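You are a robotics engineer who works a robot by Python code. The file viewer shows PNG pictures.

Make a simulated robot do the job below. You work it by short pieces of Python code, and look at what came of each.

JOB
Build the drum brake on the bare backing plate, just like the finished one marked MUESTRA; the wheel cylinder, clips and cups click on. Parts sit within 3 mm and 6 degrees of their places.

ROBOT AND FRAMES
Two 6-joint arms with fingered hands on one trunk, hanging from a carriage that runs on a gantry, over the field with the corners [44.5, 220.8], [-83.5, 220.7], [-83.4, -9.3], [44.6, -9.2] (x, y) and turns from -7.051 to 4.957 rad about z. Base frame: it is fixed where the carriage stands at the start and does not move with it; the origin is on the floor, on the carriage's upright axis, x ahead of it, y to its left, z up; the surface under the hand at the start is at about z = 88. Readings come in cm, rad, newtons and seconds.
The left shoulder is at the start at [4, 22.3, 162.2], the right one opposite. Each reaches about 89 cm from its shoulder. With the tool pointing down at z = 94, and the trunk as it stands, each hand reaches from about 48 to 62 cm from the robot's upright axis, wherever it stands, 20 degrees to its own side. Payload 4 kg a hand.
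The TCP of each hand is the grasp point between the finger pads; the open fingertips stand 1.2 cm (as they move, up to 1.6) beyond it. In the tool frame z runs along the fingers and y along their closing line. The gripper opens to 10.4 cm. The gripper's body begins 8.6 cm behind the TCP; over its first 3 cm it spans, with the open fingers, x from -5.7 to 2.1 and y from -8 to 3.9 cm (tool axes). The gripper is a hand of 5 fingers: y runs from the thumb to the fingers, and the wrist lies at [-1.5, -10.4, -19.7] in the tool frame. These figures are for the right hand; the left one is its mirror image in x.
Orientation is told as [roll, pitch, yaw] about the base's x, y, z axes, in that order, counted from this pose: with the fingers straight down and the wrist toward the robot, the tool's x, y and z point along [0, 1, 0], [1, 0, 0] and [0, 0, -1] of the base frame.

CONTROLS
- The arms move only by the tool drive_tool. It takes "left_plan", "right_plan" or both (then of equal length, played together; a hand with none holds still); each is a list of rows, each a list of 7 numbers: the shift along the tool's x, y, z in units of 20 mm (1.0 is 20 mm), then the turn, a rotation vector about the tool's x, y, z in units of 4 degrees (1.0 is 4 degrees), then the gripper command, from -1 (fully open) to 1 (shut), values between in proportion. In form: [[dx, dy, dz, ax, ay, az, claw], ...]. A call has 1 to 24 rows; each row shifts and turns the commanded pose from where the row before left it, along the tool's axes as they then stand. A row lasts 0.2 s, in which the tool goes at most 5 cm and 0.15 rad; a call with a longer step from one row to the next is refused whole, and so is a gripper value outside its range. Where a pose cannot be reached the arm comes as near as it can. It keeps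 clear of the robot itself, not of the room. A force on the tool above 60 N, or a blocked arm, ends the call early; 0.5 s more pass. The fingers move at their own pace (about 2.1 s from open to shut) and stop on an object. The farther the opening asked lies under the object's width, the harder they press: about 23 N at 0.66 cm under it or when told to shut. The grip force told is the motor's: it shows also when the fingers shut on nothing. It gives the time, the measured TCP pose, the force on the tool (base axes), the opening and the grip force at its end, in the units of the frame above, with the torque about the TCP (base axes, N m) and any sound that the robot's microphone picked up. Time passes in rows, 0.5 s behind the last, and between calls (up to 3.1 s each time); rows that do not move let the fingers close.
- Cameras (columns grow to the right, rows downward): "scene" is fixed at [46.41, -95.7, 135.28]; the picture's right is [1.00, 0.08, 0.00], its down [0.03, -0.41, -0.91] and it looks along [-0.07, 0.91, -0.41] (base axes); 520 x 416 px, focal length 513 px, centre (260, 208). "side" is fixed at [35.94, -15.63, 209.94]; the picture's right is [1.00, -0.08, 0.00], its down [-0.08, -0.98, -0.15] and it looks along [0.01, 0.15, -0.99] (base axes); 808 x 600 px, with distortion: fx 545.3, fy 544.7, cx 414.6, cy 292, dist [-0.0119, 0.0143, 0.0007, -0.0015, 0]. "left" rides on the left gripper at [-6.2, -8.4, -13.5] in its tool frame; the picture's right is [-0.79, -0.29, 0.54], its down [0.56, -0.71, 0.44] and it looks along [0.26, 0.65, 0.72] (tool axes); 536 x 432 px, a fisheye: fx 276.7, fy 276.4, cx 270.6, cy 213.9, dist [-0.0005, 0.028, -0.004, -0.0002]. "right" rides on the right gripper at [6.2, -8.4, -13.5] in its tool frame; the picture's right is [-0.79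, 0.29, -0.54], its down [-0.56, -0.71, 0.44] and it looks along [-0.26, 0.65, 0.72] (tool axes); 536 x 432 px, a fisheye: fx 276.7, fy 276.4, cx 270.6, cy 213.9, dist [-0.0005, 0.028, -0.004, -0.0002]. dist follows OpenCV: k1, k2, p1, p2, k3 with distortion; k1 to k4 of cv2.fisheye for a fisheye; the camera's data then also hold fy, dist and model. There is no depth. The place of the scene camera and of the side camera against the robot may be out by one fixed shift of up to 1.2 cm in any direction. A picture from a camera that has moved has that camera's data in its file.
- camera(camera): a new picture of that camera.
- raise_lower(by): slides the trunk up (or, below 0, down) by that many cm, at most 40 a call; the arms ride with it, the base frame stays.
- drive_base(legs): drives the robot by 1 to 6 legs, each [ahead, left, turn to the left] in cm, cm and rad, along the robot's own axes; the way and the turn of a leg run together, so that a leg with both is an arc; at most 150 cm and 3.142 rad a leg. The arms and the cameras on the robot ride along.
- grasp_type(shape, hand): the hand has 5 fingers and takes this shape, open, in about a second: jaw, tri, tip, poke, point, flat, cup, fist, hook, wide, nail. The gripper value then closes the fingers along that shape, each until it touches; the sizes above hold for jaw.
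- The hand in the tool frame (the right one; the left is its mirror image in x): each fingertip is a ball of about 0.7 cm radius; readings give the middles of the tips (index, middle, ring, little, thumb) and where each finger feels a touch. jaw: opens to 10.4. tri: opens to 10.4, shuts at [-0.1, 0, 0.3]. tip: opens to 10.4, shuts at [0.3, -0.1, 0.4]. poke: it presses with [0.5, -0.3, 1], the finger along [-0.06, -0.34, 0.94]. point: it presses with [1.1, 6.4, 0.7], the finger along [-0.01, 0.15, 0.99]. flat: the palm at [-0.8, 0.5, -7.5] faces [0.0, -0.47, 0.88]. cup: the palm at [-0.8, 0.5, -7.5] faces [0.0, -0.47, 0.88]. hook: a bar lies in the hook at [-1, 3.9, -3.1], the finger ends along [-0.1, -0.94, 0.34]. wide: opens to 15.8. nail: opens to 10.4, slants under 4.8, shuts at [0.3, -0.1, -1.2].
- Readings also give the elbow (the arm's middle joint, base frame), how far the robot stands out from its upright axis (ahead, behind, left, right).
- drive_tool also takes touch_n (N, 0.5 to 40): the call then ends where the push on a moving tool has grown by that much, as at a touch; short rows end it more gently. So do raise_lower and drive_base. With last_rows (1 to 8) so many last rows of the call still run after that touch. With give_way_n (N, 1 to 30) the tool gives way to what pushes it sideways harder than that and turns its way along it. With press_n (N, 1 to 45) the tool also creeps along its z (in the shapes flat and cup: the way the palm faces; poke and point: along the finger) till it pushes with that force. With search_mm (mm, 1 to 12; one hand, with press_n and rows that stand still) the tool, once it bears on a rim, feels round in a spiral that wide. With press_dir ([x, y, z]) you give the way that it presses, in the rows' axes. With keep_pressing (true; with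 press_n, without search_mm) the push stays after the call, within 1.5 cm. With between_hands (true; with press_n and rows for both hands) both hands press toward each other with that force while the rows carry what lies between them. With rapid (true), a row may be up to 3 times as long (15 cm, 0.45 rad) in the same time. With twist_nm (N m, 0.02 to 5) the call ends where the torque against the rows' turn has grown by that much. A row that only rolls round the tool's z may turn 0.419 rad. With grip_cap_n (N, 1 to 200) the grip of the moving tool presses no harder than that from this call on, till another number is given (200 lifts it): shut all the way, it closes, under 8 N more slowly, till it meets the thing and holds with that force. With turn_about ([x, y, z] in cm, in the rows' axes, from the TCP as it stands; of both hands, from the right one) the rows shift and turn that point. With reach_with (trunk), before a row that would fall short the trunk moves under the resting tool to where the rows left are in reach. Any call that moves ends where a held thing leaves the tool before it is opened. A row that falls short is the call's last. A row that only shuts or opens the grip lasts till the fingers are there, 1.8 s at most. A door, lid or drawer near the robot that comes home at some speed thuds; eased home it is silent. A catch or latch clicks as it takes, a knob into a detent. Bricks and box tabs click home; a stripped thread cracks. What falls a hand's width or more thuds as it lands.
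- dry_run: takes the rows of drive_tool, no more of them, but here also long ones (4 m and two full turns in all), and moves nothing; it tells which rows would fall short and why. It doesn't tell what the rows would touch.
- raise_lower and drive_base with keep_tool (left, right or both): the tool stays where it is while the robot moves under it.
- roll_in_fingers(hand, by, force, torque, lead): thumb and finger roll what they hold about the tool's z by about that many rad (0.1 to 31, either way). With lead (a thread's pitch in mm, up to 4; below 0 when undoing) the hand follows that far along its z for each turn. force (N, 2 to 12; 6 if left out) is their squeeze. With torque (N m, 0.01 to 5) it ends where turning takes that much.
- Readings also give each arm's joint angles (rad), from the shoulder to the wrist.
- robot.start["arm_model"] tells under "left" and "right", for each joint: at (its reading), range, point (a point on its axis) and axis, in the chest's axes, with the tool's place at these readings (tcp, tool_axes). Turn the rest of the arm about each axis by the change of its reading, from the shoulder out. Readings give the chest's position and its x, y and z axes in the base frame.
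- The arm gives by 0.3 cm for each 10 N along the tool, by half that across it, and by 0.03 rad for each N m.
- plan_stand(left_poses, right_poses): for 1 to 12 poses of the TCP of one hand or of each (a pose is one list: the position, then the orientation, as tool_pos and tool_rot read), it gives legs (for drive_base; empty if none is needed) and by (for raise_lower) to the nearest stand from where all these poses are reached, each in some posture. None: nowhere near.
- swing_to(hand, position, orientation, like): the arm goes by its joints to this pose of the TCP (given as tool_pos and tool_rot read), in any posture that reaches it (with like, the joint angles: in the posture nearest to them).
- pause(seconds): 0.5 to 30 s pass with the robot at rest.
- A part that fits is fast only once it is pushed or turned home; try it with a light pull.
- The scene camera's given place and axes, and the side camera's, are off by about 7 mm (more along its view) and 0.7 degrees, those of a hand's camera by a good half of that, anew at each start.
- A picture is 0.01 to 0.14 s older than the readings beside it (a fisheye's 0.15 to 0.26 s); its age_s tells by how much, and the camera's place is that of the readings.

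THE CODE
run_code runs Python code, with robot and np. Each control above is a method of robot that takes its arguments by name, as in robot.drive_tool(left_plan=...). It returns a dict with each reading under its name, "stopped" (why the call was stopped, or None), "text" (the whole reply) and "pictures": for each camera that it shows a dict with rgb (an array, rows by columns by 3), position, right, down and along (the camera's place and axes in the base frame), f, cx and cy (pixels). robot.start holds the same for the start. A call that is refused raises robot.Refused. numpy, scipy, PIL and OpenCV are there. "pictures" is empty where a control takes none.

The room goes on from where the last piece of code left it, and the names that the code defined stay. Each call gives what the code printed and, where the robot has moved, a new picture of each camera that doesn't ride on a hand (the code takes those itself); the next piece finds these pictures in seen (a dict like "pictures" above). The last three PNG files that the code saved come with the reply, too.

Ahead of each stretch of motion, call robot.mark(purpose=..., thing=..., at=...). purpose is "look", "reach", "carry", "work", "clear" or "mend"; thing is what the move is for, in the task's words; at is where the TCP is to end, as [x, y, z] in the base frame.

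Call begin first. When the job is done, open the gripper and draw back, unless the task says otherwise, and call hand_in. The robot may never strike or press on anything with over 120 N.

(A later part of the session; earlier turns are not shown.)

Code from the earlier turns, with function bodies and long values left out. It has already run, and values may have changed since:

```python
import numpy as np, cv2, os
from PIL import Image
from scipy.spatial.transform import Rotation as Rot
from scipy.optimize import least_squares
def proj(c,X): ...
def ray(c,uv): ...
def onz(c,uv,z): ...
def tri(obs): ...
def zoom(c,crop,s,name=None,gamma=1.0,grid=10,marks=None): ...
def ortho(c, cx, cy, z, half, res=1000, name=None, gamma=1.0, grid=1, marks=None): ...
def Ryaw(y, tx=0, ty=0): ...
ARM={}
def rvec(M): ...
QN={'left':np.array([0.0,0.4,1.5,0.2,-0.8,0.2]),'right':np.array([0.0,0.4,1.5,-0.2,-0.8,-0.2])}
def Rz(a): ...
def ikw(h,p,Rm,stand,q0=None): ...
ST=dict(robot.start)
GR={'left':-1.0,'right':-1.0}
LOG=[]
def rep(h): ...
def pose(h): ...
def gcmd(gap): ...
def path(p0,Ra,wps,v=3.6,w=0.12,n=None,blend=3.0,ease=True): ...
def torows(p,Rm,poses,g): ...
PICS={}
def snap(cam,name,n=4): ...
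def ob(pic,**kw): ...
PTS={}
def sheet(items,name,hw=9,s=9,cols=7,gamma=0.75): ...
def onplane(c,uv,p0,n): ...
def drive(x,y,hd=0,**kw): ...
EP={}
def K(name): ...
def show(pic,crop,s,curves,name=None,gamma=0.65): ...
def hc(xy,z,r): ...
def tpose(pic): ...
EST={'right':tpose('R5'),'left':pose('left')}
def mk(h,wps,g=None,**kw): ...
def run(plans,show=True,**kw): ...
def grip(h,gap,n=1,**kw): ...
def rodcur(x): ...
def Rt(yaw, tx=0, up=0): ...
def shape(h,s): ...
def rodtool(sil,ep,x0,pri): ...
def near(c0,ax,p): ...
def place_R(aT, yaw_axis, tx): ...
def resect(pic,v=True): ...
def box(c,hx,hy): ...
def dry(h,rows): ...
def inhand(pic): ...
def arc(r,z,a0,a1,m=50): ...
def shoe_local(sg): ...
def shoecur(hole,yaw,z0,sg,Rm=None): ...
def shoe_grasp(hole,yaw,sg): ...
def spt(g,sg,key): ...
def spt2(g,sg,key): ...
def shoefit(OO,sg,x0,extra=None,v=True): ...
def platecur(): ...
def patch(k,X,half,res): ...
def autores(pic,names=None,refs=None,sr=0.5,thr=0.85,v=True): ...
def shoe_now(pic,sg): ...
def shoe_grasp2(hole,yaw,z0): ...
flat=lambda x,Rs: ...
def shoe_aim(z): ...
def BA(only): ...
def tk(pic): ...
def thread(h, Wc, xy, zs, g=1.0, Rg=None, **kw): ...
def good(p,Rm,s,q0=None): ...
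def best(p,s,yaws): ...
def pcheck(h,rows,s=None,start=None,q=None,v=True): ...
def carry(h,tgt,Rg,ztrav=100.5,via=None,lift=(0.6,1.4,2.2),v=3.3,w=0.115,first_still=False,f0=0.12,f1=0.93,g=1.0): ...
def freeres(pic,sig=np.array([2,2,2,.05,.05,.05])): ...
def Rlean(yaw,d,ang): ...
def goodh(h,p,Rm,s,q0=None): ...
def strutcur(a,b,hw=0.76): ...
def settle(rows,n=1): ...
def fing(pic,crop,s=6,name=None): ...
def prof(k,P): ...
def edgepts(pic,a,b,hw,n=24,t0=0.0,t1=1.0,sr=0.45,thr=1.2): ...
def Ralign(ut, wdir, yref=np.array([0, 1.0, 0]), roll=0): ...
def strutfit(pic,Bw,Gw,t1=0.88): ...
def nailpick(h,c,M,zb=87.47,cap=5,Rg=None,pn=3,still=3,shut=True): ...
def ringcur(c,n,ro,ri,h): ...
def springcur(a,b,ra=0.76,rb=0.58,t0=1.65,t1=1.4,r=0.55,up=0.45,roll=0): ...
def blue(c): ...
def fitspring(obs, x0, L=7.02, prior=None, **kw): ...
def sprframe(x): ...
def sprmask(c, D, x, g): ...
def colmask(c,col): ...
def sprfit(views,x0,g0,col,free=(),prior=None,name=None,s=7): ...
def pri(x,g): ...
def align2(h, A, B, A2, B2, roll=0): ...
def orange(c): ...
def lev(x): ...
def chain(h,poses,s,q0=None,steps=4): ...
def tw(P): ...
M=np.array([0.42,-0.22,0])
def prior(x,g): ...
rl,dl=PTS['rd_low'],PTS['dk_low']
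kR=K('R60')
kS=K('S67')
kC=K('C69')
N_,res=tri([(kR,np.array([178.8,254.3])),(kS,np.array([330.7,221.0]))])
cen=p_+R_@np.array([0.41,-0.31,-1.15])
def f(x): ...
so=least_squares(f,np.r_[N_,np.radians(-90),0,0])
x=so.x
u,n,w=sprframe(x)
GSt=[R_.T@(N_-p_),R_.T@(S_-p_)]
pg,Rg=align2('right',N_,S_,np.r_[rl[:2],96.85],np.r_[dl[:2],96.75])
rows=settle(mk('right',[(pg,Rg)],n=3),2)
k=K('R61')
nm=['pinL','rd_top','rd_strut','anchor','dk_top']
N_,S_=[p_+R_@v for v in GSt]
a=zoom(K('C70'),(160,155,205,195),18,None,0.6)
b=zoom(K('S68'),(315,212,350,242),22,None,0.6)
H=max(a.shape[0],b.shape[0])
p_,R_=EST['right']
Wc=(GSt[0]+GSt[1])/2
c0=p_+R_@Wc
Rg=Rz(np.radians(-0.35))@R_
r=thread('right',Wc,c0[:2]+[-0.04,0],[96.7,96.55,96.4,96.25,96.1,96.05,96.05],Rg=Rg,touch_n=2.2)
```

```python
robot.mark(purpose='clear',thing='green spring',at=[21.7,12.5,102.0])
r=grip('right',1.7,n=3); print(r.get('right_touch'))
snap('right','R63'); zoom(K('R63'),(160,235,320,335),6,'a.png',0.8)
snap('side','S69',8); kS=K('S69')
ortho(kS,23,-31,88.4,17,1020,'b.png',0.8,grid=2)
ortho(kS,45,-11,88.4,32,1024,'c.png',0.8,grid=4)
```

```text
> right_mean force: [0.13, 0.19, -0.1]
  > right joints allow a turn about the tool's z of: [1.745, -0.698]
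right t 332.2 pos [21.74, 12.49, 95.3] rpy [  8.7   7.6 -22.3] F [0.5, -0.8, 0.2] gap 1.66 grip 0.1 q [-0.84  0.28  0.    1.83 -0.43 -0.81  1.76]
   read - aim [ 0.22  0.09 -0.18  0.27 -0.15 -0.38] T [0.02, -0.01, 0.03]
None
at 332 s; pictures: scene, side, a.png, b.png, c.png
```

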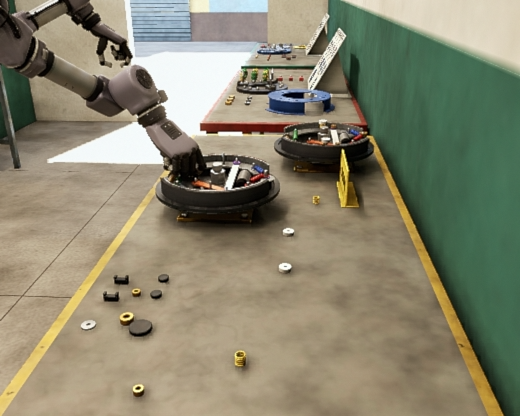

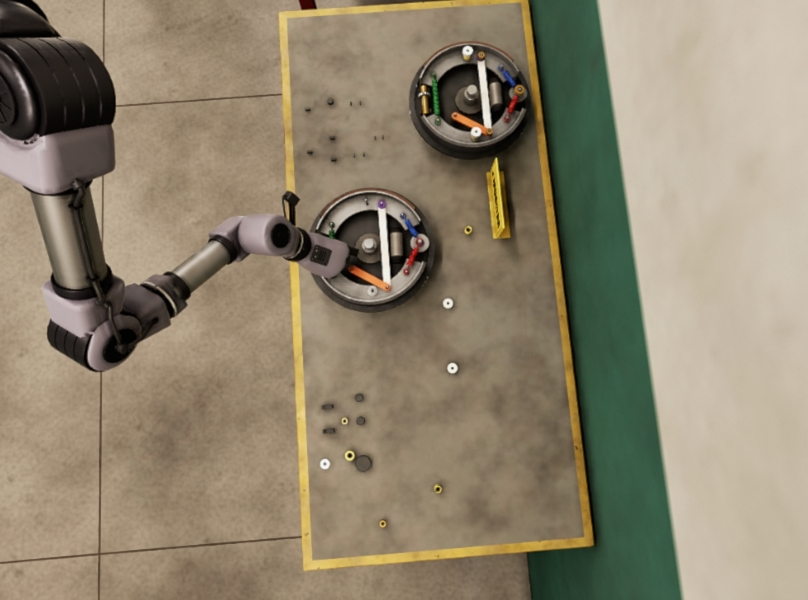

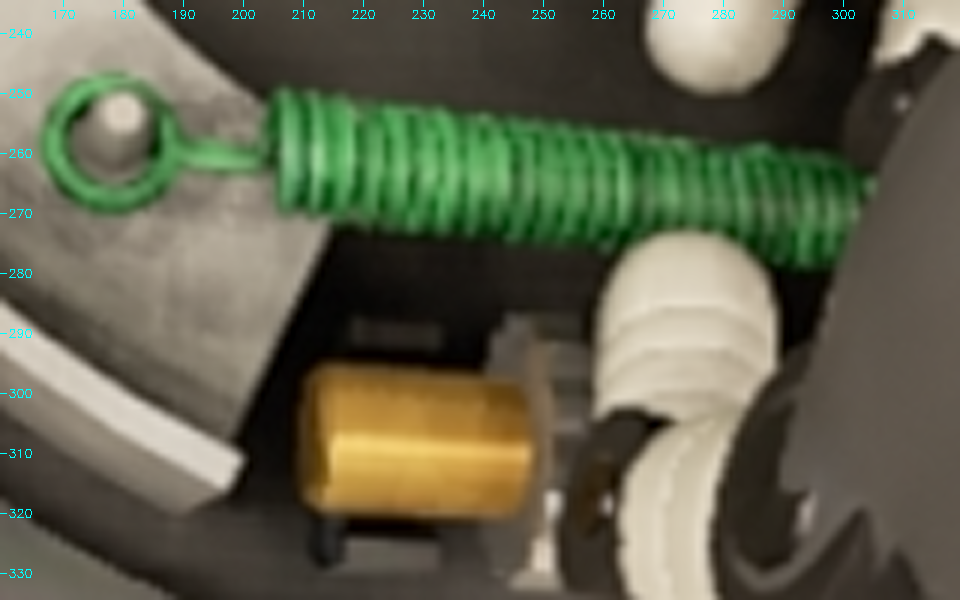

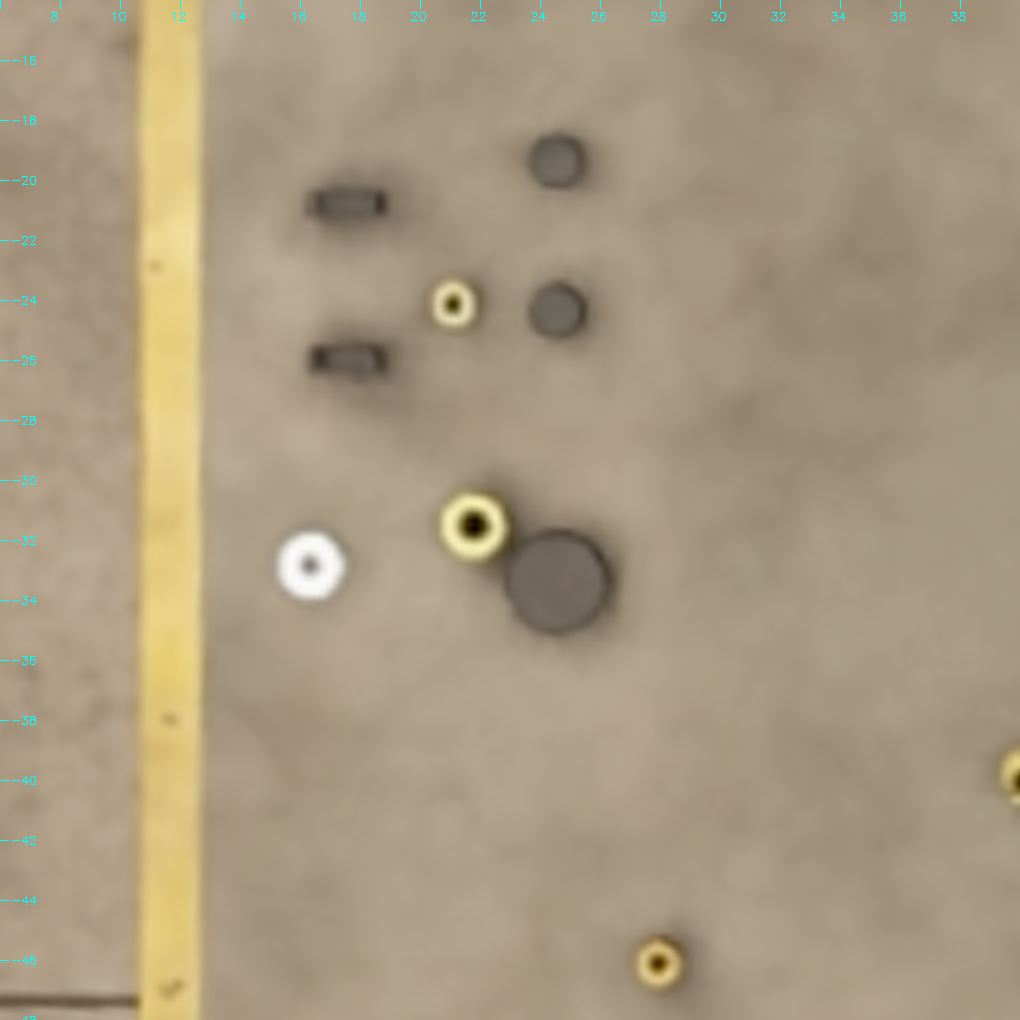

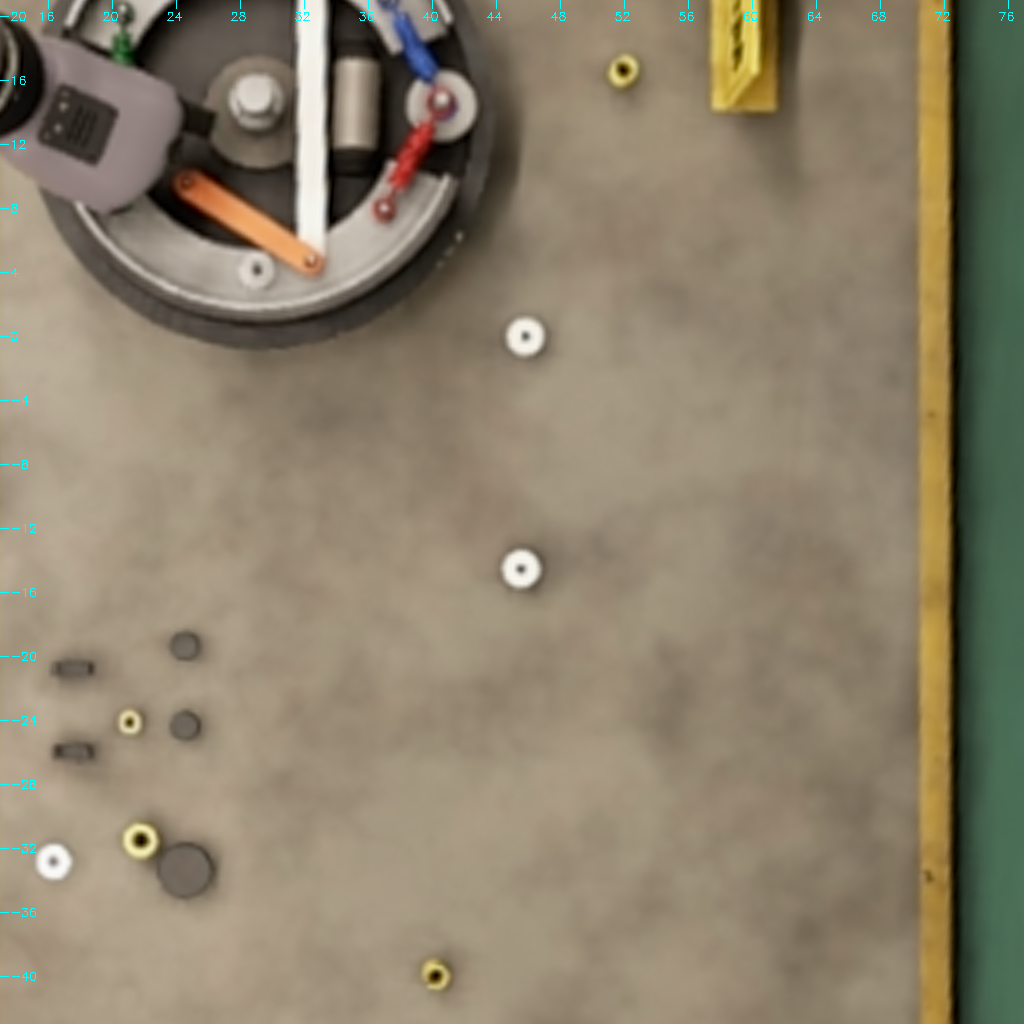

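```python
for i,l in enumerate(LOG):
    for h in('left','right'):
        t=l.get(h+'_touch')
        if t:
            for j,p in enumerate(t):
                if p is not None and abs(p[1])>1.9 and -3.5<p[2]<-0.3 and l[h+'_finger_gap']<3.2: print(i,h,'IMRLT'[j],p,l[h+'_finger_gap'])
P=PTS
tasks={'clipB':[(np.r_[P['clipB'][:2],87.5],Ryaw(60)),(np.r_[P['clipB'][:2],99],Ryaw(60)),(np.r_[P['rd_strut'][:2],100],Ryaw(58)),(np.r_[P['rd_strut'][:2],95.9],Rlean(58,251,9))],
 'clipA':[(np.r_[P['clipA'][:2],87.5],Ryaw(-10)),(np.r_[P['clipA'][:2],95],Ryaw(-10)),(np.r_[P['dk_strut'][:2],100],Ryaw(22)),(np.r_[P['dk_strut'][:2],95.9],Rlean(22,35,5))],
 'clipC':[(np.r_[P['clipC'][:2],87.5],Ryaw(25)),(np.r_[P['clipC'][:2],97],Ryaw(25)),(np.r_[P['anchor'][:2],100],Ryaw(25)),(np.r_[P['anchor'][:2],96],Ryaw(25))],
 'washB':[(np.r_[P['washB'][:2],87.5],Ryaw(0)),(np.r_[P['washB'][:2],97],Ryaw(0)),(np.r_[P['pinL'][:2],101],Ryaw(50)),(np.r_[P['pinL'][:2],96.5],Ryaw(50))],
 'yelB':[(np.r_[P['yelB'][:2],87.5],Ryaw(-20)),(np.r_[P['pinR'][:2],101],Ryaw(20))],
 'yelA':[(np.array([52.1,16.5,87.5]),Ryaw(-55)),(np.array([52.1,16.5,100]),Ryaw(-55))]}
res=[]
for x_ in (-20,-14,-8,-2):
  for y_ in (6,14,22,30):
    for hd in (0,15,30,45):
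        s=(x_,y_,156.5,hd); g={k:chain('right',v,s,q0=QN['right'],steps=2).min() for k,v in tasks.items()}; res.append((min(list(g.values())[:4]),s,g))
res.sort(key=lambda t:-t[0])
for t in res[:12]: print(round(t[0],2),t[1],{k:round(float(v),2) for k,v in t[2].items()})
```

```text
32 right T [-0.07, -2.33, -1.43] 2.73
33 right T [-0.02, -2.3, -1.7] 2.77
34 right T [-0.07, -2.27, -1.81] 2.77
118 left I [-0.71, 2.5, -0.87] 2.23
133 left I [-1.18, 3.51, -1.0] 2.15
139 left M [0.94, 2.45, -2.27] 0.79
141 left M [0.77, 2.78, -2.3] 0.79
142 left M [0.75, 2.84, -2.16] 2.52
146 right T [0.08, -2.78, -0.81] 2.27
147 right T [0.1, -2.88, -0.82] 2.27
-1.0 (-20, 6, 156.5, 0) {'clipB': -1.0, 'clipA': -1.0, 'clipC': -1.0, 'washB': -1.0, 'yelB': -1.0, 'yelA': -1.0}
-1.0 (-20, 6, 156.5, 15) {'clipB': -1.0, 'clipA': 0.0, 'clipC': -0.05, 'washB': -1.0, 'yelB': -1.0, 'yelA': -1.0}
-1.0 (-20, 6, 156.5, 30) {'clipB': 0.03, 'clipA': -1.0, 'clipC': -1.0, 'washB': -1.0, 'yelB': 0.02, 'yelA': -1.0}
-1.0 (-20, 6, 156.5, 45) {'clipB': -1.0, 'clipA': -1.0, 'clipC': -1.0, 'washB': -1.0, 'yelB': -1.0, 'yelA': -1.0}
-1.0 (-20, 14, 156.5, 0) {'clipB': -1.0, 'clipA': -1.0, 'clipC': -0.13, 'washB': -1.0, 'yelB': -1.0, 'yelA': -1.0}
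-1.0 (-20, 14, 156.5, 15) {'clipB': -0.05, 'clipA': -1.0, 'clipC': 0.08, 'washB': -0.15, 'yelB': -1.0, 'yelA': -1.0}
-1.0 (-20, 14, 156.5, 30) {'clipB': -1.0, 'clipA': -1.0, 'clipC': -1.0, 'washB': -1.0, 'yelB': -1.0, 'yelA': -1.0}
-1.0 (-20, 14, 156.5, 45) {'clipB': -1.0, 'clipA': -1.0, 'clipC': -1.0, 'washB': -1.0, 'yelB': -1.0, 'yelA': -1.0}
-1.0 (-20, 22, 156.5, 0) {'clipB': -1.0, 'clipA': -1.0, 'clipC': -1.0, 'washB': -1.0, 'yelB': -1.0, 'yelA': -1.0}
-1.0 (-20, 22, 156.5, 15) {'clipB': 0.11, 'clipA': -1.0, 'clipC': -1.0, 'washB': -0.09, 'yelB': -1.0, 'yelA': -1.0}
-1.0 (-20, 22, 156.5, 30) {'clipB': 0.0, 'clipA': -1.0, 'clipC': -1.0, 'washB': -1.0, 'yelB': -1.0, 'yelA': -1.0}
-1.0 (-20, 22, 156.5, 45) {'clipB': -1.0, 'clipA': -1.0, 'clipC': -1.0, 'washB': -1.0, 'yelB': -1.0, 'yelA': -1.0}
at 332 s; pictures: none, as the robot has not moved
```

```python
import time
def yawmap(h,p,s,yaws=range(-120,151,15),lean=None):
    out={}
    for seq in ([y for y in yaws if y>=s[3]-15],[y for y in yaws if y<s[3]-15][::-1]):
        q=QN[h]
        for y in seq:
            q2,ok,mg=ikw(h,p,Ryaw(y),s,q)
            if not ok: q2,ok,mg=ikw(h,p,Ryaw(y),s,QN[h])
            if ok: q=q2
            out[y]=min(mg,q2[1]+0.25,abs(q2[4])-0.15,q2[2]-0.35) if ok and q2[4]<0 else -1
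    return np.array([out[y] for y in yaws])
locs={'clipA':(28,-46,87.5),'clipB':(21.2,-24.1,87.5),'clipC':(21.9,-31.5,87.5),'washB':(16.4,-32.9,87.5),'yelB':(40.2,-39.7,87.5),'cupB':(45.5,-14.5,87.5),'cupA':(45.8,0,87.5),'yelA':(52.1,16.5,87.5),'dk':(32.8,3.5,96),'rd':(32.8,21.9,96),'anch':(40.3,12.7,96.5),'pinL':(29.5,22.4,97)}
def table(h,s):
    print(s,'  yaws -120..150 step 15')
    for n,p in locs.items():
        g=yawmap(h,np.array(p),s); print('  %-6s'%n,''.join('#' if v>0.15 else '+' if v>0.03 else '.' for v in g))
t0=time.time()
for s in [(-8,22,156.5,15),(-8,33,156.5,30),(0,33,156.5,15),(-8,14,156.5,0),(-8,22,150,15)]: table('right',s)
print(time.time()-t0)
```

```text
(-8, 22, 156.5, 15)   yaws -120..150 step 15
  clipA  ...................
  clipB  #######............
  clipC  ######.....#.......
  washB  #####+.....#.......
  yelB   ...................
  cupB   ...#########.......
  cupA   ...+##########.....
  yelA   .........+#........
  dk     +++.++++##########+
  rd     .............++++++
  anch   ........++#########
  pinL   ...............++..
(-8, 33, 156.5, 30)   yaws -120..150 step 15
  clipA  ...................
  clipB  #####..............
  clipC  ####...............
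  washB  ###+...............
  yelB   ...................
  cupB   ..+###+.+..........
  cupA   .#######++###......
  yelA   ....#########......
  dk     +#########++#######
  rd     ++++++++###########
  anch   +##################
  pinL   .+.....++##########
(0, 33, 156.5, 15)   yaws -120..150 step 15
  clipA  ...................
  clipB  #####..............
  clipC  ####+..............
  washB  ####...............
  yelB   ...................
  cupB   .######+###........
  cupA   ###############....
  yelA   ...++##########....
  dk     ##################+
  rd     ..........+######+.
  anch   +++++++##########+.
  pinL   ...........+#####+.
(-8, 14, 156.5, 0)   yaws -120..150 step 15
  clipA  ..#######..........
  clipB  ###################
  clipC  ###############+...
  washB  #######++#########.
  yelB   ...................
  cupB   .....+#####........
  cupA   .......++++#.......
  yelA   ...................
  dk     ............++++++.
  rd     ...................
  anch   ...................
  pinL   ...................
(-8, 22, 150, 15)   yaws -120..150 step 15
  clipA  #####..............
  clipB  #######+...########
  clipC  #######............
  washB  ######+............
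  yelB   ..#######..........
  cupB   ##############.....
  cupA   +###############...
  yelA   .....+++++####.....
  dk     ......++#########..
  rd     ..............+++..
  anch   .........+######+..
  pinL   ...................
37.50799250602722
at 332 s; pictures: none, as the robot has not moved
```

```python
def bfk(h,Q):
    a=ARM[h]; N=len(Q); Rm=np.tile(np.eye(3),(N,1,1)); t=np.zeros((N,3)); pts=[]; axs=[]
    for i in range(6):
        ax=a['ax'][i]; pt=a['pt'][i]; pts.append(Rm@pt+t); axs.append(Rm@ax)
        Kx=np.array([[0,-ax[2],ax[1]],[ax[2],0,-ax[0]],[-ax[1],ax[0],0]]); th=(Q[:,i]-a['at'][i])[:,None,None]
        Ri=np.eye(3)+np.sin(th)*Kx+(1-np.cos(th))*(Kx@Kx); t=t+np.einsum('nij,nj->ni',Rm,pt-Ri@pt); Rm=Rm@Ri
    return Rm@a['tcp']+t,Rm@a['T'],np.stack(pts,1),np.stack(axs,1)
def bik(h,P,RR,Q0,it=25):
    Q=Q0.copy(); rng=ARM[h]['rng']; act=np.arange(len(Q)); err=np.zeros(len(Q))
    for k in range(it):
        p,Rm,pts,axs=bfk(h,Q[act]); e=np.c_[(P[act]-p)/30,Rot.from_matrix(RR[act]@Rm.transpose(0,2,1)).as_rotvec()]
        en=np.linalg.norm(e,axis=1); err[act]=en; keep=en>1e-3
        J=np.concatenate([np.cross(axs,p[:,None]-pts)/30,axs],2).transpose(0,2,1)[keep]; act=act[keep]
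        if not len(act): break
        dq=np.einsum('nji,nj->ni',J,np.linalg.solve(J@J.transpose(0,2,1)+1e-3*np.eye(6),e[keep][...,None])[...,0])
        dq*=np.minimum(1,0.5/np.abs(dq).max(1))[:,None]; Q[act]=np.clip(Q[act]+dq,rng[:,0],rng[:,1])
    return Q,err<3e-3
def bgood(h,S,p,Rm):
    # S: N x 4 stands
    hd=np.radians(S[:,3]); c,s=np.cos(hd),np.sin(hd); Rb=np.zeros((len(S),3,3)); Rb[:,0,0]=c;Rb[:,0,1]=s;Rb[:,1,0]=-s;Rb[:,1,1]=c;Rb[:,2,2]=1
    P=np.einsum('nij,nj->ni',Rb,np.array(p)-S[:,:3]); RR=Rb@Rm
    yaw=np.arctan2(RR[:,1,1],RR[:,0,1]); Q0=np.tile(QN[h],(len(S),1)); Q0[:,5]=np.clip(-yaw,-2.5,2.5)
    Q,ok=bik(h,P,RR,Q0); rng=ARM[h]['rng']; mg=np.minimum(Q-rng[:,0],rng[:,1]-Q).min(1)
    g=np.minimum.reduce([mg,Q[:,1]+0.25,-Q[:,4]-0.15,Q[:,2]-0.35]); g[~ok]=-1; return g
S=np.array([(x_,y_,z_,hd) for x_ in (-20,-15,-10,-5,0) for y_ in (10,15,20,25,30,35) for z_ in (146,151,156) for hd in (0,10,20,30,40)],float)
allowed={'clipA':[-120,-90,-60,-30,0,30],'clipB':[-115,-98,55,75,95],'clipC':[-150,-125,-105,15,35,60],'washB':[-120,-90,-60,-30,0,30,90],'yelB':[-90,-60,-30,0,30],'cupB':[-60,-30,0,30],'cupA':[0,30,60],'yelA':[-60,-45,120],'dk':[22,96,-84],'rd':[-48,58,132],'anch':[-30,0,30,60,90],'pinL':[0,30,60,90,120]}
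t0=time.time(); GG={n:np.array([bgood('right',S,locs[n],Ryaw(y)) for y in ys]) for n,ys in allowed.items()}; print(time.time()-t0)
for need in (['clipA','clipB','clipC','washB','yelB','cupB','cupA','yelA','dk','rd','anch','pinL'],['clipB','clipC','washB','dk','rd','anch','pinL'],['clipA','yelB','dk'],['cupB','cupA','yelA','dk','pinL']):
    sc=np.min([GG[n].max(0) for n in need],0); print(need)
    for i in np.argsort(-sc)[:5]: print('  ',S[i],round(sc[i],2),{n:[y for y,g in zip(allowed[n],GG[n][:,i]) if g>0.08] for n in need})
```

```text
5.415919542312622
['clipA', 'clipB', 'clipC', 'washB', 'yelB', 'cupB', 'cupA', 'yelA', 'dk', 'rd', 'anch', 'pinL']
   [  0.  35. 146.  10.] 0.21 {'clipA': [-90, -60], 'clipB': [-115, -98, 95], 'clipC': [-150, -125, -105], 'washB': [-120, -90], 'yelB': [-60], 'cupB': [-60, -30, 0, 30], 'cupA': [0, 30, 60], 'yelA': [-45, 120], 'dk': [22, 96, -84], 'rd': [58], 'anch': [0, 30, 60, 90], 'pinL': [60, 90]}
   [-10.  30. 146.  20.] 0.18 {'clipA': [-90, -60], 'clipB': [-115, -98, 95], 'clipC': [-150, -125, -105], 'washB': [-120, -90], 'yelB': [-60], 'cupB': [-60, -30, 0, 30], 'cupA': [0, 30, 60], 'yelA': [-60, -45], 'dk': [22, 96, -84], 'rd': [58], 'anch': [-30, 0, 30, 60, 90], 'pinL': [60, 90]}
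   [ -5.  15. 156.  40.] 0.18 {'clipA': [-120, -90], 'clipB': [-115, -98, 75, 95], 'clipC': [-125, -105], 'washB': [-120, -90, -60], 'yelB': [-90, -60], 'cupB': [-60, -30, 0], 'cupA': [0, 30, 60], 'yelA': [-60, -45], 'dk': [22, 96, -84], 'rd': [58, 132], 'anch': [-30, 0, 30, 60, 90], 'pinL': [90, 120]}
   [  0.  30. 151.  20.] 0.18 {'clipA': [-90], 'clipB': [-115, -98, 95], 'clipC': [-150, -125, -105], 'washB': [-120, -90, -60], 'yelB': [-90, -60, -30], 'cupB': [-60, -30, 0, 30], 'cupA': [0, 30, 60], 'yelA': [-60, -45, 120], 'dk': [22, 96, -84], 'rd': [58], 'anch': [0, 30, 60, 90], 'pinL': [60, 90, 120]}
   [ -5.  20. 156.  30.] 0.18 {'clipA': [-90], 'clipB': [-115, -98, 75, 95], 'clipC': [-125, -105], 'washB': [-120, -90, -60], 'yelB': [-90, -60], 'cupB': [-60, -30, 0, 30], 'cupA': [0, 30, 60], 'yelA': [-45], 'dk': [22, 96, -84], 'rd': [58, 132], 'anch': [0, 30, 60, 90], 'pinL': [90, 120]}
['clipB', 'clipC', 'washB', 'dk', 'rd', 'anch', 'pinL']
   [-20.  30. 151.  30.] 0.59 {'clipB': [-115, -98], 'clipC': [-125, -105], 'washB': [-120, -90, -60], 'dk': [22, 96, -84], 'rd': [-48, 58, 132], 'anch': [-30, 0, 30, 60, 90], 'pinL': [0, 30, 60, 90, 120]}
   [-20.  35. 146.  20.] 0.55 {'clipB': [-115, -98], 'clipC': [-125, -105], 'washB': [-120, -90, -60], 'dk': [22, 96, -84], 'rd': [58], 'anch': [-30, 0, 30, 60, 90], 'pinL': [0, 30, 60, 90, 120]}
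   [-15.  35. 146.  20.] 0.52 {'clipB': [-115, -98], 'clipC': [-150, -125, -105], 'washB': [-120, -90, -60], 'dk': [22, 96, -84], 'rd': [58], 'anch': [-30, 0, 30, 60, 90], 'pinL': [0, 30, 60, 90, 120]}
   [-15.  35. 151.  30.] 0.51 {'clipB': [-115, -98], 'clipC': [-125, -105], 'washB': [-120, -90], 'dk': [22, 96, -84], 'rd': [-48, 58, 132], 'anch': [-30, 0, 30, 60, 90], 'pinL': [0, 30, 60, 90, 120]}
   [-10.  35. 151.  20.] 0.51 {'clipB': [-115, -98], 'clipC': [-125, -105], 'washB': [-120, -90, -60], 'dk': [22, 96, -84], 'rd': [58, 132], 'anch': [-30, 0, 30, 60, 90], 'pinL': [30, 60, 90, 120]}
['clipA', 'yelB', 'dk']
   [-15.  10. 151.  30.] 0.62 {'clipA': [-120, -90, -60], 'yelB': [-90, -60, -30], 'dk': [22, 96]}
   [-10.  15. 151.  30.] 0.58 {'clipA': [-120, -90, -60], 'yelB': [-90, -60, -30], 'dk': [22, 96]}
   [-20.  10. 146.  30.] 0.57 {'clipA': [-120, -90, -60, -30], 'yelB': [-90, -60, -30, 0, 30], 'dk': [22, 96, -84]}
   [-15.  15. 146.  30.] 0.57 {'clipA': [-120, -90, -60], 'yelB': [-90, -60, -30], 'dk': [22, 96, -84]}
   [-20.  15. 146.  30.] 0.56 {'clipA': [-120, -90, -60], 'yelB': [-90, -60, -30, 0], 'dk': [22, 96, -84]}
['cupB', 'cupA', 'yelA', 'dk', 'pinL']
   [ -5.  35. 156.  40.] 0.44 {'cupB': [-60], 'cupA': [60], 'yelA': [-60, -45], 'dk': [96, -84], 'pinL': [0, 30, 60, 90, 120]}
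   [-15.  30. 146.  30.] 0.4 {'cupB': [-60, -30, 0, 30], 'cupA': [0, 30, 60], 'yelA': [-60, -45], 'dk': [22, 96, -84], 'pinL': [0, 30, 60, 90, 120]}
   [-15.  35. 146.  30.] 0.4 {'cupB': [-60, -30, 0, 30], 'cupA': [0, 30, 60], 'yelA': [-60, -45], 'dk': [96, -84], 'pinL': [0, 30, 60, 90, 120]}
   [-10.  35. 151.  30.] 0.4 {'cupB': [-60, -30], 'cupA': [0, 30, 60], 'yelA': [-60, -45], 'dk': [96, -84], 'pinL': [0, 30, 60, 90, 120]}
   [ -5.  35. 156.  30.] 0.39 {'cupB': [-60, -30], 'cupA': [0, 30, 60], 'yelA': [-60, -45], 'dk': [96, -84], 'pinL': [0, 30, 60, 90, 120]}
at 332 s; pictures: none, as the robot has not moved
```

```python
S=np.array([(x_,y_,156.5,hd) for x_ in (-20,-16,-12,-8,-4,0) for y_ in (6,10,14,18,22,26,30,34,38) for hd in (10,20,30,40,46,55)],float)
allowed={'clipA':[-120,-90,-75,-60,-30,0],'clipB':[-115,-98,55,75,95],'clipC':[-150,-125,-105,15,35,60],'washB':[-120,-90,-60,-30,0,30,90],'yelB':[-90,-60,-30,0,30],'cupB':[-60,-30,0,30],'cupA':[0,30,60],'yelA':[-60,-45,120],'dk':[22,96,-84],'rd':[-48,58,132],'anch':[-90,-60,-30,0,30,60,90],'pinL':[-60,-30,0,30,60,90,120]}
GG={n:np.array([bgood('right',S,locs[n],Ryaw(y)) for y in ys]) for n,ys in allowed.items()}
for need in (['clipA','yelB','dk'],['clipA','yelB','dk','clipC','anch'],['clipB','clipC','washB','dk','rd','anch','pinL','cupA','cupB','yelA'],['clipB','washB','dk','rd','pinL','cupA','cupB','yelA']):
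    sc=np.min([GG[n].max(0) for n in need],0); print(need)
    for i in np.argsort(-sc)[:5]: print('  ',S[i],round(sc[i],2),{n:[y for y,g in zip(allowed[n],GG[n][:,i]) if g>0.12] for n in need})
```

```text
['clipA', 'yelB', 'dk']
   [-12.    6.  156.5  40. ] 0.52 {'clipA': [-120, -90, -75, -60], 'yelB': [-90, -60], 'dk': [22, 96]}
   [ -8.   10.  156.5  30. ] 0.51 {'clipA': [-120, -90, -75, -60], 'yelB': [-90, -60], 'dk': [22, 96]}
   [ -4.   14.  156.5  30. ] 0.5 {'clipA': [-120, -90, -75, -60], 'yelB': [-90, -60], 'dk': [22, 96]}
   [ -4.   10.  156.5  30. ] 0.49 {'clipA': [-120, -90, -75, -60], 'yelB': [-90, -60], 'dk': [96]}
   [  0.   14.  156.5  30. ] 0.49 {'clipA': [-120, -90, -75, -60], 'yelB': [-90, -60], 'dk': [22, 96]}
['clipA', 'yelB', 'dk', 'clipC', 'anch']
   [ -4.   14.  156.5  30. ] 0.42 {'clipA': [-120, -90, -75, -60], 'yelB': [-90, -60], 'dk': [22, 96], 'clipC': [-125, -105], 'anch': [30, 60, 90]}
   [ -8.   14.  156.5  30. ] 0.39 {'clipA': [-120, -90, -75, -60], 'yelB': [-90, -60, 0], 'dk': [22, 96], 'clipC': [-125, -105, 60], 'anch': [30, 60, 90]}
   [-16.    6.  156.5  40. ] 0.39 {'clipA': [-120, -90, -75, -60], 'yelB': [-90, -60], 'dk': [22, 96, -84], 'clipC': [-125, -105, 60], 'anch': [-90, -60, -30, 0, 30, 60, 90]}
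   [-12.   10.  156.5  30. ] 0.39 {'clipA': [-120, -90, -75, -60], 'yelB': [-90, -60], 'dk': [22, 96], 'clipC': [-125, -105, 60], 'anch': [30, 60, 90]}
   [  0.   14.  156.5  30. ] 0.37 {'clipA': [-120, -90, -75, -60], 'yelB': [-90, -60], 'dk': [22, 96], 'clipC': [-125, -105], 'anch': [60, 90]}
['clipB', 'clipC', 'washB', 'dk', 'rd', 'anch', 'pinL', 'cupA', 'cupB', 'yelA']
   [ -4.   34.  156.5  30. ] 0.37 {'clipB': [-115, -98], 'clipC': [-125, -105], 'washB': [-120, -90], 'dk': [96, -84], 'rd': [58, 132], 'anch': [-90, -60, -30, 0, 30, 60, 90], 'pinL': [30, 60, 90, 120], 'cupA': [30, 60], 'cupB': [-60], 'yelA': [-60, -45]}
   [  0.   34.  156.5  30. ] 0.34 {'clipB': [-115, -98], 'clipC': [-125, -105], 'washB': [-120, -90], 'dk': [96, -84], 'rd': [58, 132], 'anch': [-90, -60, -30, 0, 30, 60, 90], 'pinL': [30, 60, 90, 120], 'cupA': [60], 'cupB': [-60, 30], 'yelA': [-60, -45]}
   [ -8.   30.  156.5  30. ] 0.33 {'clipB': [-115, -98], 'clipC': [-125, -105], 'washB': [-120, -90], 'dk': [22, 96, -84], 'rd': [58, 132], 'anch': [-90, -60, -30, 0, 30, 60, 90], 'pinL': [30, 60, 90, 120], 'cupA': [0, 30, 60], 'cupB': [-60, -30], 'yelA': [-60, -45]}
   [ -8.   30.  156.5  40. ] 0.31 {'clipB': [-115, -98], 'clipC': [-125, -105], 'washB': [-120, -90], 'dk': [96, -84], 'rd': [58, 132], 'anch': [-90, -60, -30, 0, 30, 60, 90], 'pinL': [0, 30, 60, 90, 120], 'cupA': [60], 'cupB': [-60], 'yelA': [-60, -45]}
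   [ -8.   26.  156.5  40. ] 0.31 {'clipB': [-115, -98], 'clipC': [-125, -105], 'washB': [-120, -90], 'dk': [22, 96, -84], 'rd': [58, 132], 'anch': [-90, -60, -30, 0, 30, 60, 90], 'pinL': [30, 60, 90, 120], 'cupA': [0, 60], 'cupB': [-60, -30, 30], 'yelA': [-60, -45]}
['clipB', 'washB', 'dk', 'rd', 'pinL', 'cupA', 'cupB', 'yelA']
   [ -4.   34.  156.5  30. ] 0.37 {'clipB': [-115, -98], 'washB': [-120, -90], 'dk': [96, -84], 'rd': [58, 132], 'pinL': [30, 60, 90, 120], 'cupA': [30, 60], 'cupB': [-60], 'yelA': [-60, -45]}
   [  0.   34.  156.5  30. ] 0.34 {'clipB': [-115, -98], 'washB': [-120, -90], 'dk': [96, -84], 'rd': [58, 132], 'pinL': [30, 60, 90, 120], 'cupA': [60], 'cupB': [-60, 30], 'yelA': [-60, -45]}
   [ -8.   30.  156.5  30. ] 0.33 {'clipB': [-115, -98], 'washB': [-120, -90], 'dk': [22, 96, -84], 'rd': [58, 132], 'pinL': [30, 60, 90, 120], 'cupA': [0, 30, 60], 'cupB': [-60, -30], 'yelA': [-60, -45]}
   [ -8.   30.  156.5  40. ] 0.31 {'clipB': [-115, -98], 'washB': [-120, -90], 'dk': [96, -84], 'rd': [58, 132], 'pinL': [0, 30, 60, 90, 120], 'cupA': [60], 'cupB': [-60], 'yelA': [-60, -45]}
   [ -8.   26.  156.5  40. ] 0.31 {'clipB': [-115, -98], 'washB': [-120, -90], 'dk': [22, 96, -84], 'rd': [58, 132], 'pinL': [30, 60, 90, 120], 'cupA': [0, 60], 'cupB': [-60, -30, 30], 'yelA': [-60, -45]}
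at 332 s; pictures: none, as the robot has not moved
```

```python
EST['right']=pose('right'); p_,R_=EST['right']
poses=[(p_+[0,0,z],R_) for z in (0.6,1.7)]+path(p_+[0,0,1.7],R_,[(p_+[0.5,-0.3,7.2],Ryaw(-24))],v=2.2,w=0.08,ease=False)+[(p_+[0.6,-0.4,7.7],Ryaw(-24))]
rows=torows(p_,R_,poses,GR['right'])
if pcheck('right',rows) and dry('right',rows):
    r=run({'right':rows})
    robot.mark(purpose='reach',thing='small clip',at=[28.0,-46.0,87.5])
    drive(-10,10,34)
    for h in('left','right'): EST[h]=pose(h); rep(h)
    snap('side','S70',8); kS=K('S70')
    a=ortho(kS,29.56,12.69,95.6,15,700,None,0.7,grid=2); b=ortho(kS,54.57,45.79,95.6,15,700,None,0.7,grid=2)
    Image.fromarray(np.hstack([a,b])).save('c.png')
    p_,R_=EST['right']; Rg=Ryaw(-65); cA=np.array([28.0,-46.03,88.65]); tg=np.r_[cA[:2],90.0]-Rg@M
    poses=path(p_,R_,[(np.r_[tg[:2]+[-0.3,3],94.5],Ryaw(-62)),(tg,Rg)],v=3.4,w=0.115,blend=3)
    g=np.interp(np.arange(len(poses)),[0,6],[GR['right'],gcmd(2.6)])
    rows=settle(torows(p_,R_,poses,g),2)
    if pcheck('right',rows) and dry('right',rows):
        r=run({'right':rows}); snap('right','R64'); print(ST['right_fingertips'])
        show('R64',(200,210,330,330),8,ringcur(np.r_[cA[:2],87.95],[0,0,1],0.75,0.35,0.7),'a.png',gamma=0.8)
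```

```text
ik ok True n 6 min margin 0.28  min q2 0.24  min|q5| 0.83  min elbow 1.86  max step 0.10
  > right joints allow a turn about the tool's z of: [1.047, -0.873]
right t 333.9 pos [22.25, 11.98, 103.03] rpy [ -0.3   0.3 -24.1] F [-0.3, 0.1, -1.0] gap 1.66 grip 0.1 q [-0.87  0.25  0.    2.09 -0.52 -1.17  1.62]
   read - aim [-0.09 -0.11  0.03 -0.14  0.38 -0.06] T [-0.01, 0.01, 0.0]
stand [ -9.86  10.03 156.48  34.61]
left t 335.8 pos [5.71, 45.89, 110.79] rpy [0.1 0.1 2.7] F [0.2, 0.1, -0.3] gap 2.4 grip 0.0 q [-0.35 -0.05  0.    2.33  0.3  -1.43 -0.55]
right t 335.8 pos [26.31, -15.63, 102.98] rpy [ -0.3   0.2 -35.9] F [0.9, -0.5, -0.8] gap 1.66 grip 0.1 q [-0.87  0.25  0.    2.09 -0.52 -1.17  1.62]
ik ok True n 14 min margin 0.11  min q2 0.31  min|q5| 0.59  min elbow 1.10  max step 0.15
  > right_mean force: [0.21, -0.24, -0.66]
  > right joints allow a turn about the tool's z of: [1.571, -0.349]
right t 338.8 pos [27.67, -46.54, 89.99] rpy [  0.2   0.  -65. ] F [-0.3, -0.2, -0.1] gap 2.45 grip 0.0 q [-0.79  0.64  0.    1.1  -0.18 -0.58  2.31]
   read - aim [-0.04 -0.13 -0.01  0.07 -0.16  0.03] T [0.03, -0.01, -0.02]
[[0.78, 1.85, -1.13], [-0.99, -0.32, -4.71], [-2.57, -0.69, -5.65], [-4.17, -1.03, -6.27], [0.11, -2.15, -1.28]]
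at 339 s; pictures: scene, side, c.png, a.png
```

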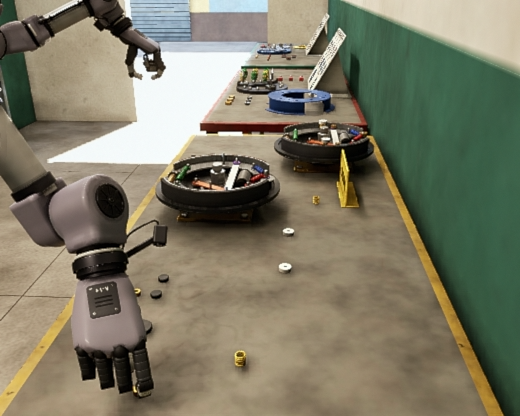

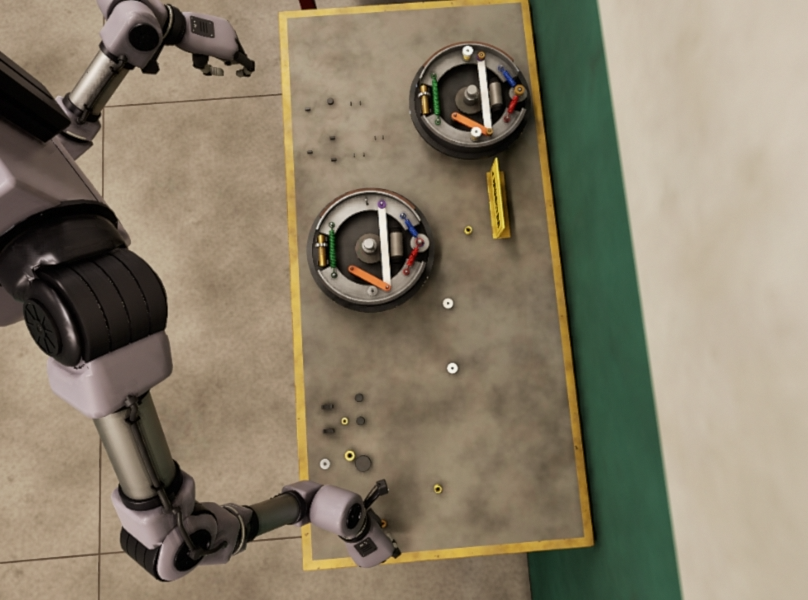

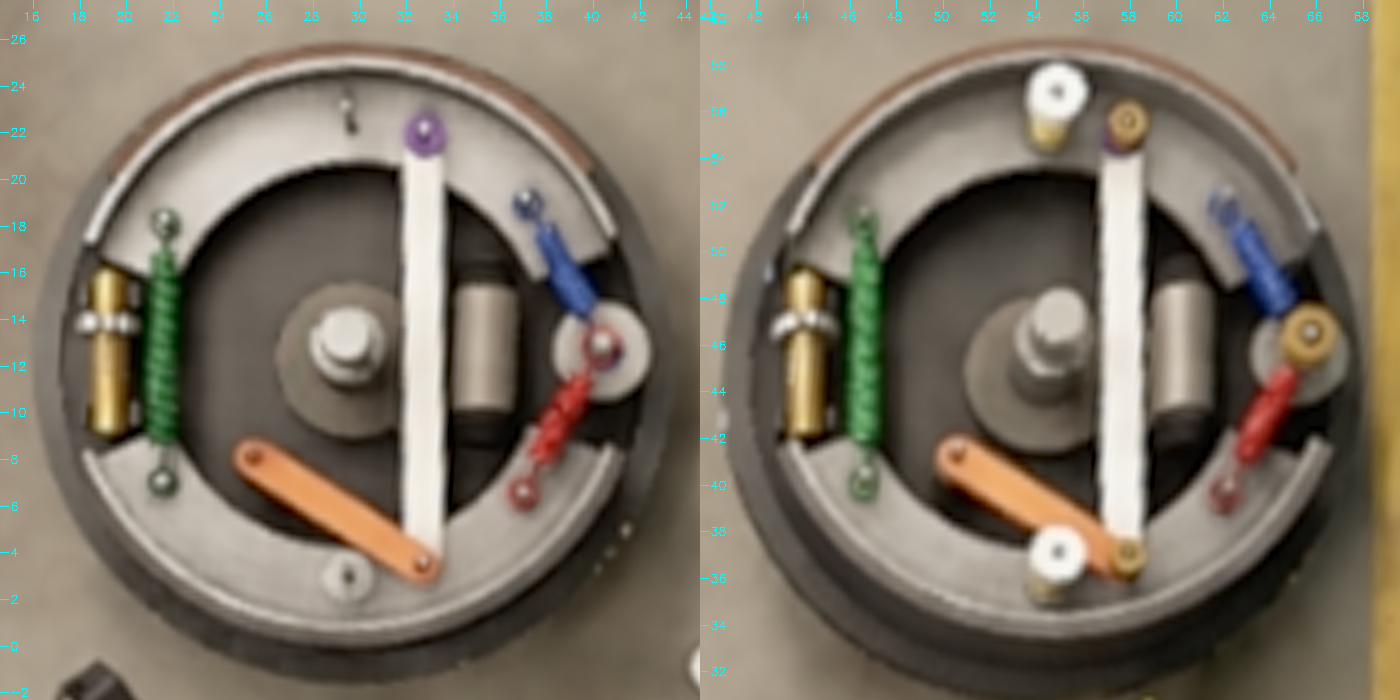

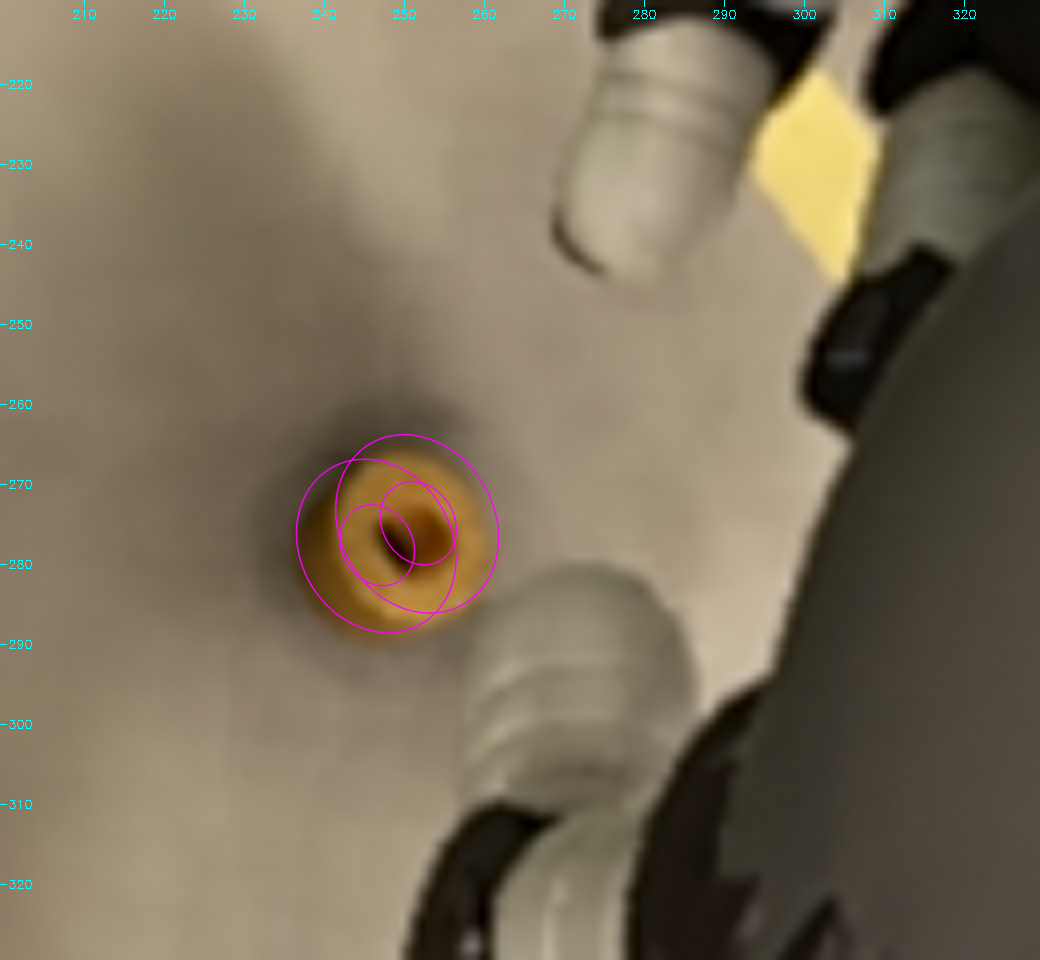

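```python
def relpos(pic,uv,z):
    h=PICS[pic]['name']; X=onz(K(pic),np.array(uv,float),z); tp,tR=tpose(pic); return EST[h][0]+X-tp
def inhand(pic,uv,zt):
    return np.ravel(onplane(tk(pic),np.array(uv,float),np.array([0,0,zt]),np.array([0,0,1.])))
c=relpos('R64',(251.3,276.9),88.65); print(c,tpose('R64')[0],EST['right'][0])
M=np.array([0.33,-0.22,0])
r=nailpick('right',c,M,shut=False)
snap('right','R65'); zoom(K('R65'),(230,215,320,315),10,'a.png',0.8)
```

```text
[ 28.02903178 -45.77685066  88.64995854] [ 27.6007588  -46.5338051   90.00004146] [ 27.71232675 -46.40688738  90.        ]
  > right joints allow a turn about the tool's z of: [1.396, -0.175]
  > right_mean force: [-0.17, 0.03, 1.05]
  > right_touch: [[0.99, 1.6, -0.59], -, -, -, [0.53, -1.73, -0.54]]
  > right joints allow a turn about the tool's z of: [1.396, -0.175]
right t 341.4 pos [27.71, -46.26, 87.48] rpy [  0.2   0.  -65. ] F [-0.9, 1.1, 2.6] gap 2.59 grip 0.0 q [-0.68  0.58  0.    0.95 -0.25 -0.52  2.29]
   read - aim [-0.11 -0.14 -0.24  0.07 -0.16  0.03] T [0.01, -0.01, 0.01]
[[0.99, 1.6, -0.59], None, None, None, [0.53, -1.73, -0.54]]
at 341 s; pictures: scene, side, a.png
```

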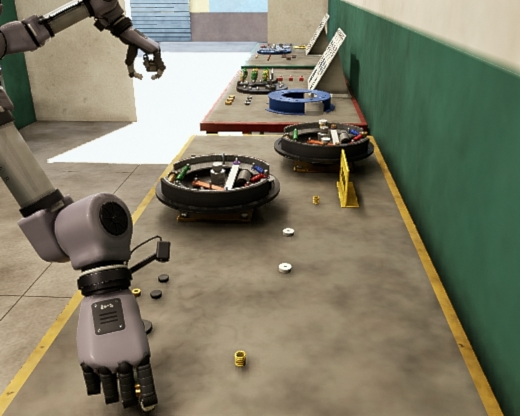

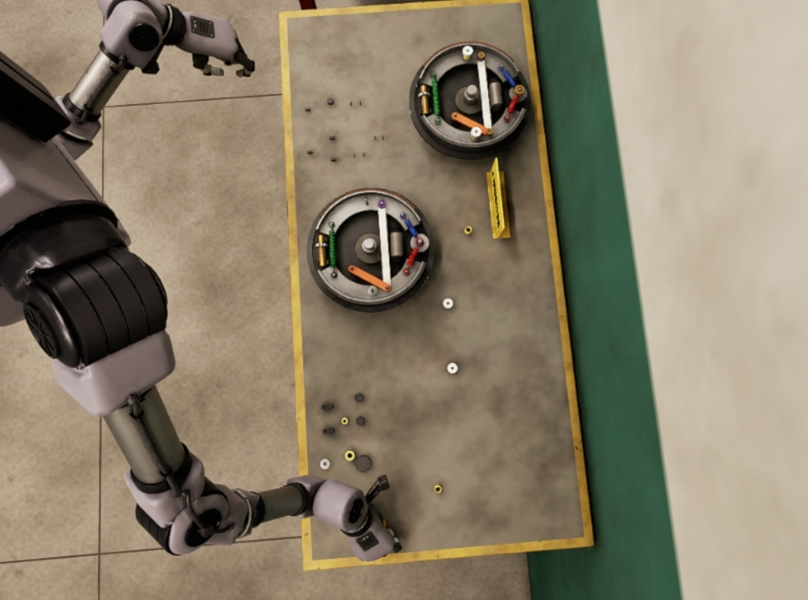

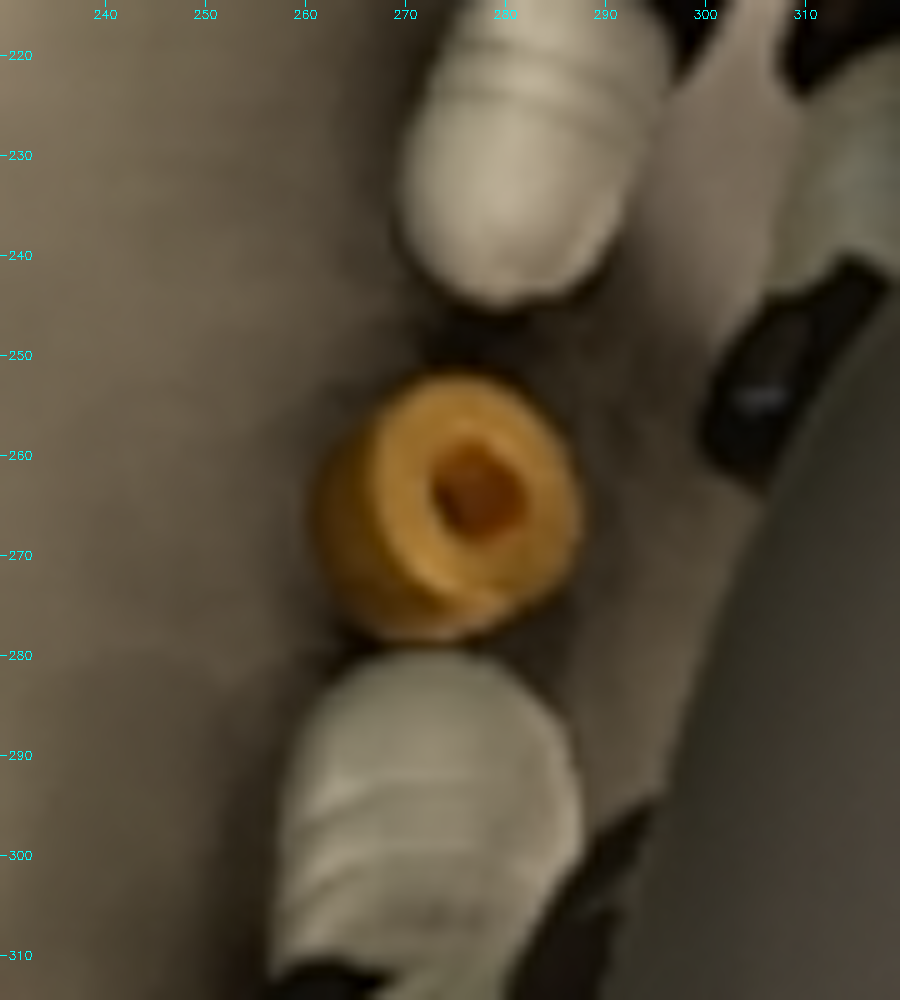

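```python
print(inhand('R65',(277.3,263.5),-1.22))
r=grip('right',0,n=5,grip_cap_n=6,press_n=3); print(ST['right_fingertips'],r.get('right_touch'))
snap('right','R66'); zoom(K('R66'),(230,215,320,315),10,'a.png',0.8)
```

```text
[ 0.34757939 -0.19444669 -1.22      ]
  > right_mean force: [-0.12, 0.14, 2.32]
  > right_touch: [[0.54, 0.6, -1.11], -, -, -, [0.2, -0.95, -1.22]]
  > right joints allow a turn about the tool's z of: [1.396, -0.175]
right t 342.9 pos [27.65, -46.32, 87.43] rpy [  0.2   0.  -65. ] F [-0.6, 0.3, 2.7] gap 1.1 grip 6.0 q [-0.68  0.58  0.    0.95 -0.25 -0.52  2.29]
   read - aim [-0.06 -0.06 -0.05  0.    0.    0.  ] T [-0.04, -0.05, 0.0]
[[0.63, 0.9, -1.29], [-0.98, -0.32, -5.14], [-2.55, -0.68, -5.89], [-4.22, -1.05, -6.57], [0.08, -1.53, -1.41]] [[0.54, 0.6, -1.11], None, None, None, [0.2, -0.95, -1.22]]
at 343 s; pictures: scene, side, a.png
```

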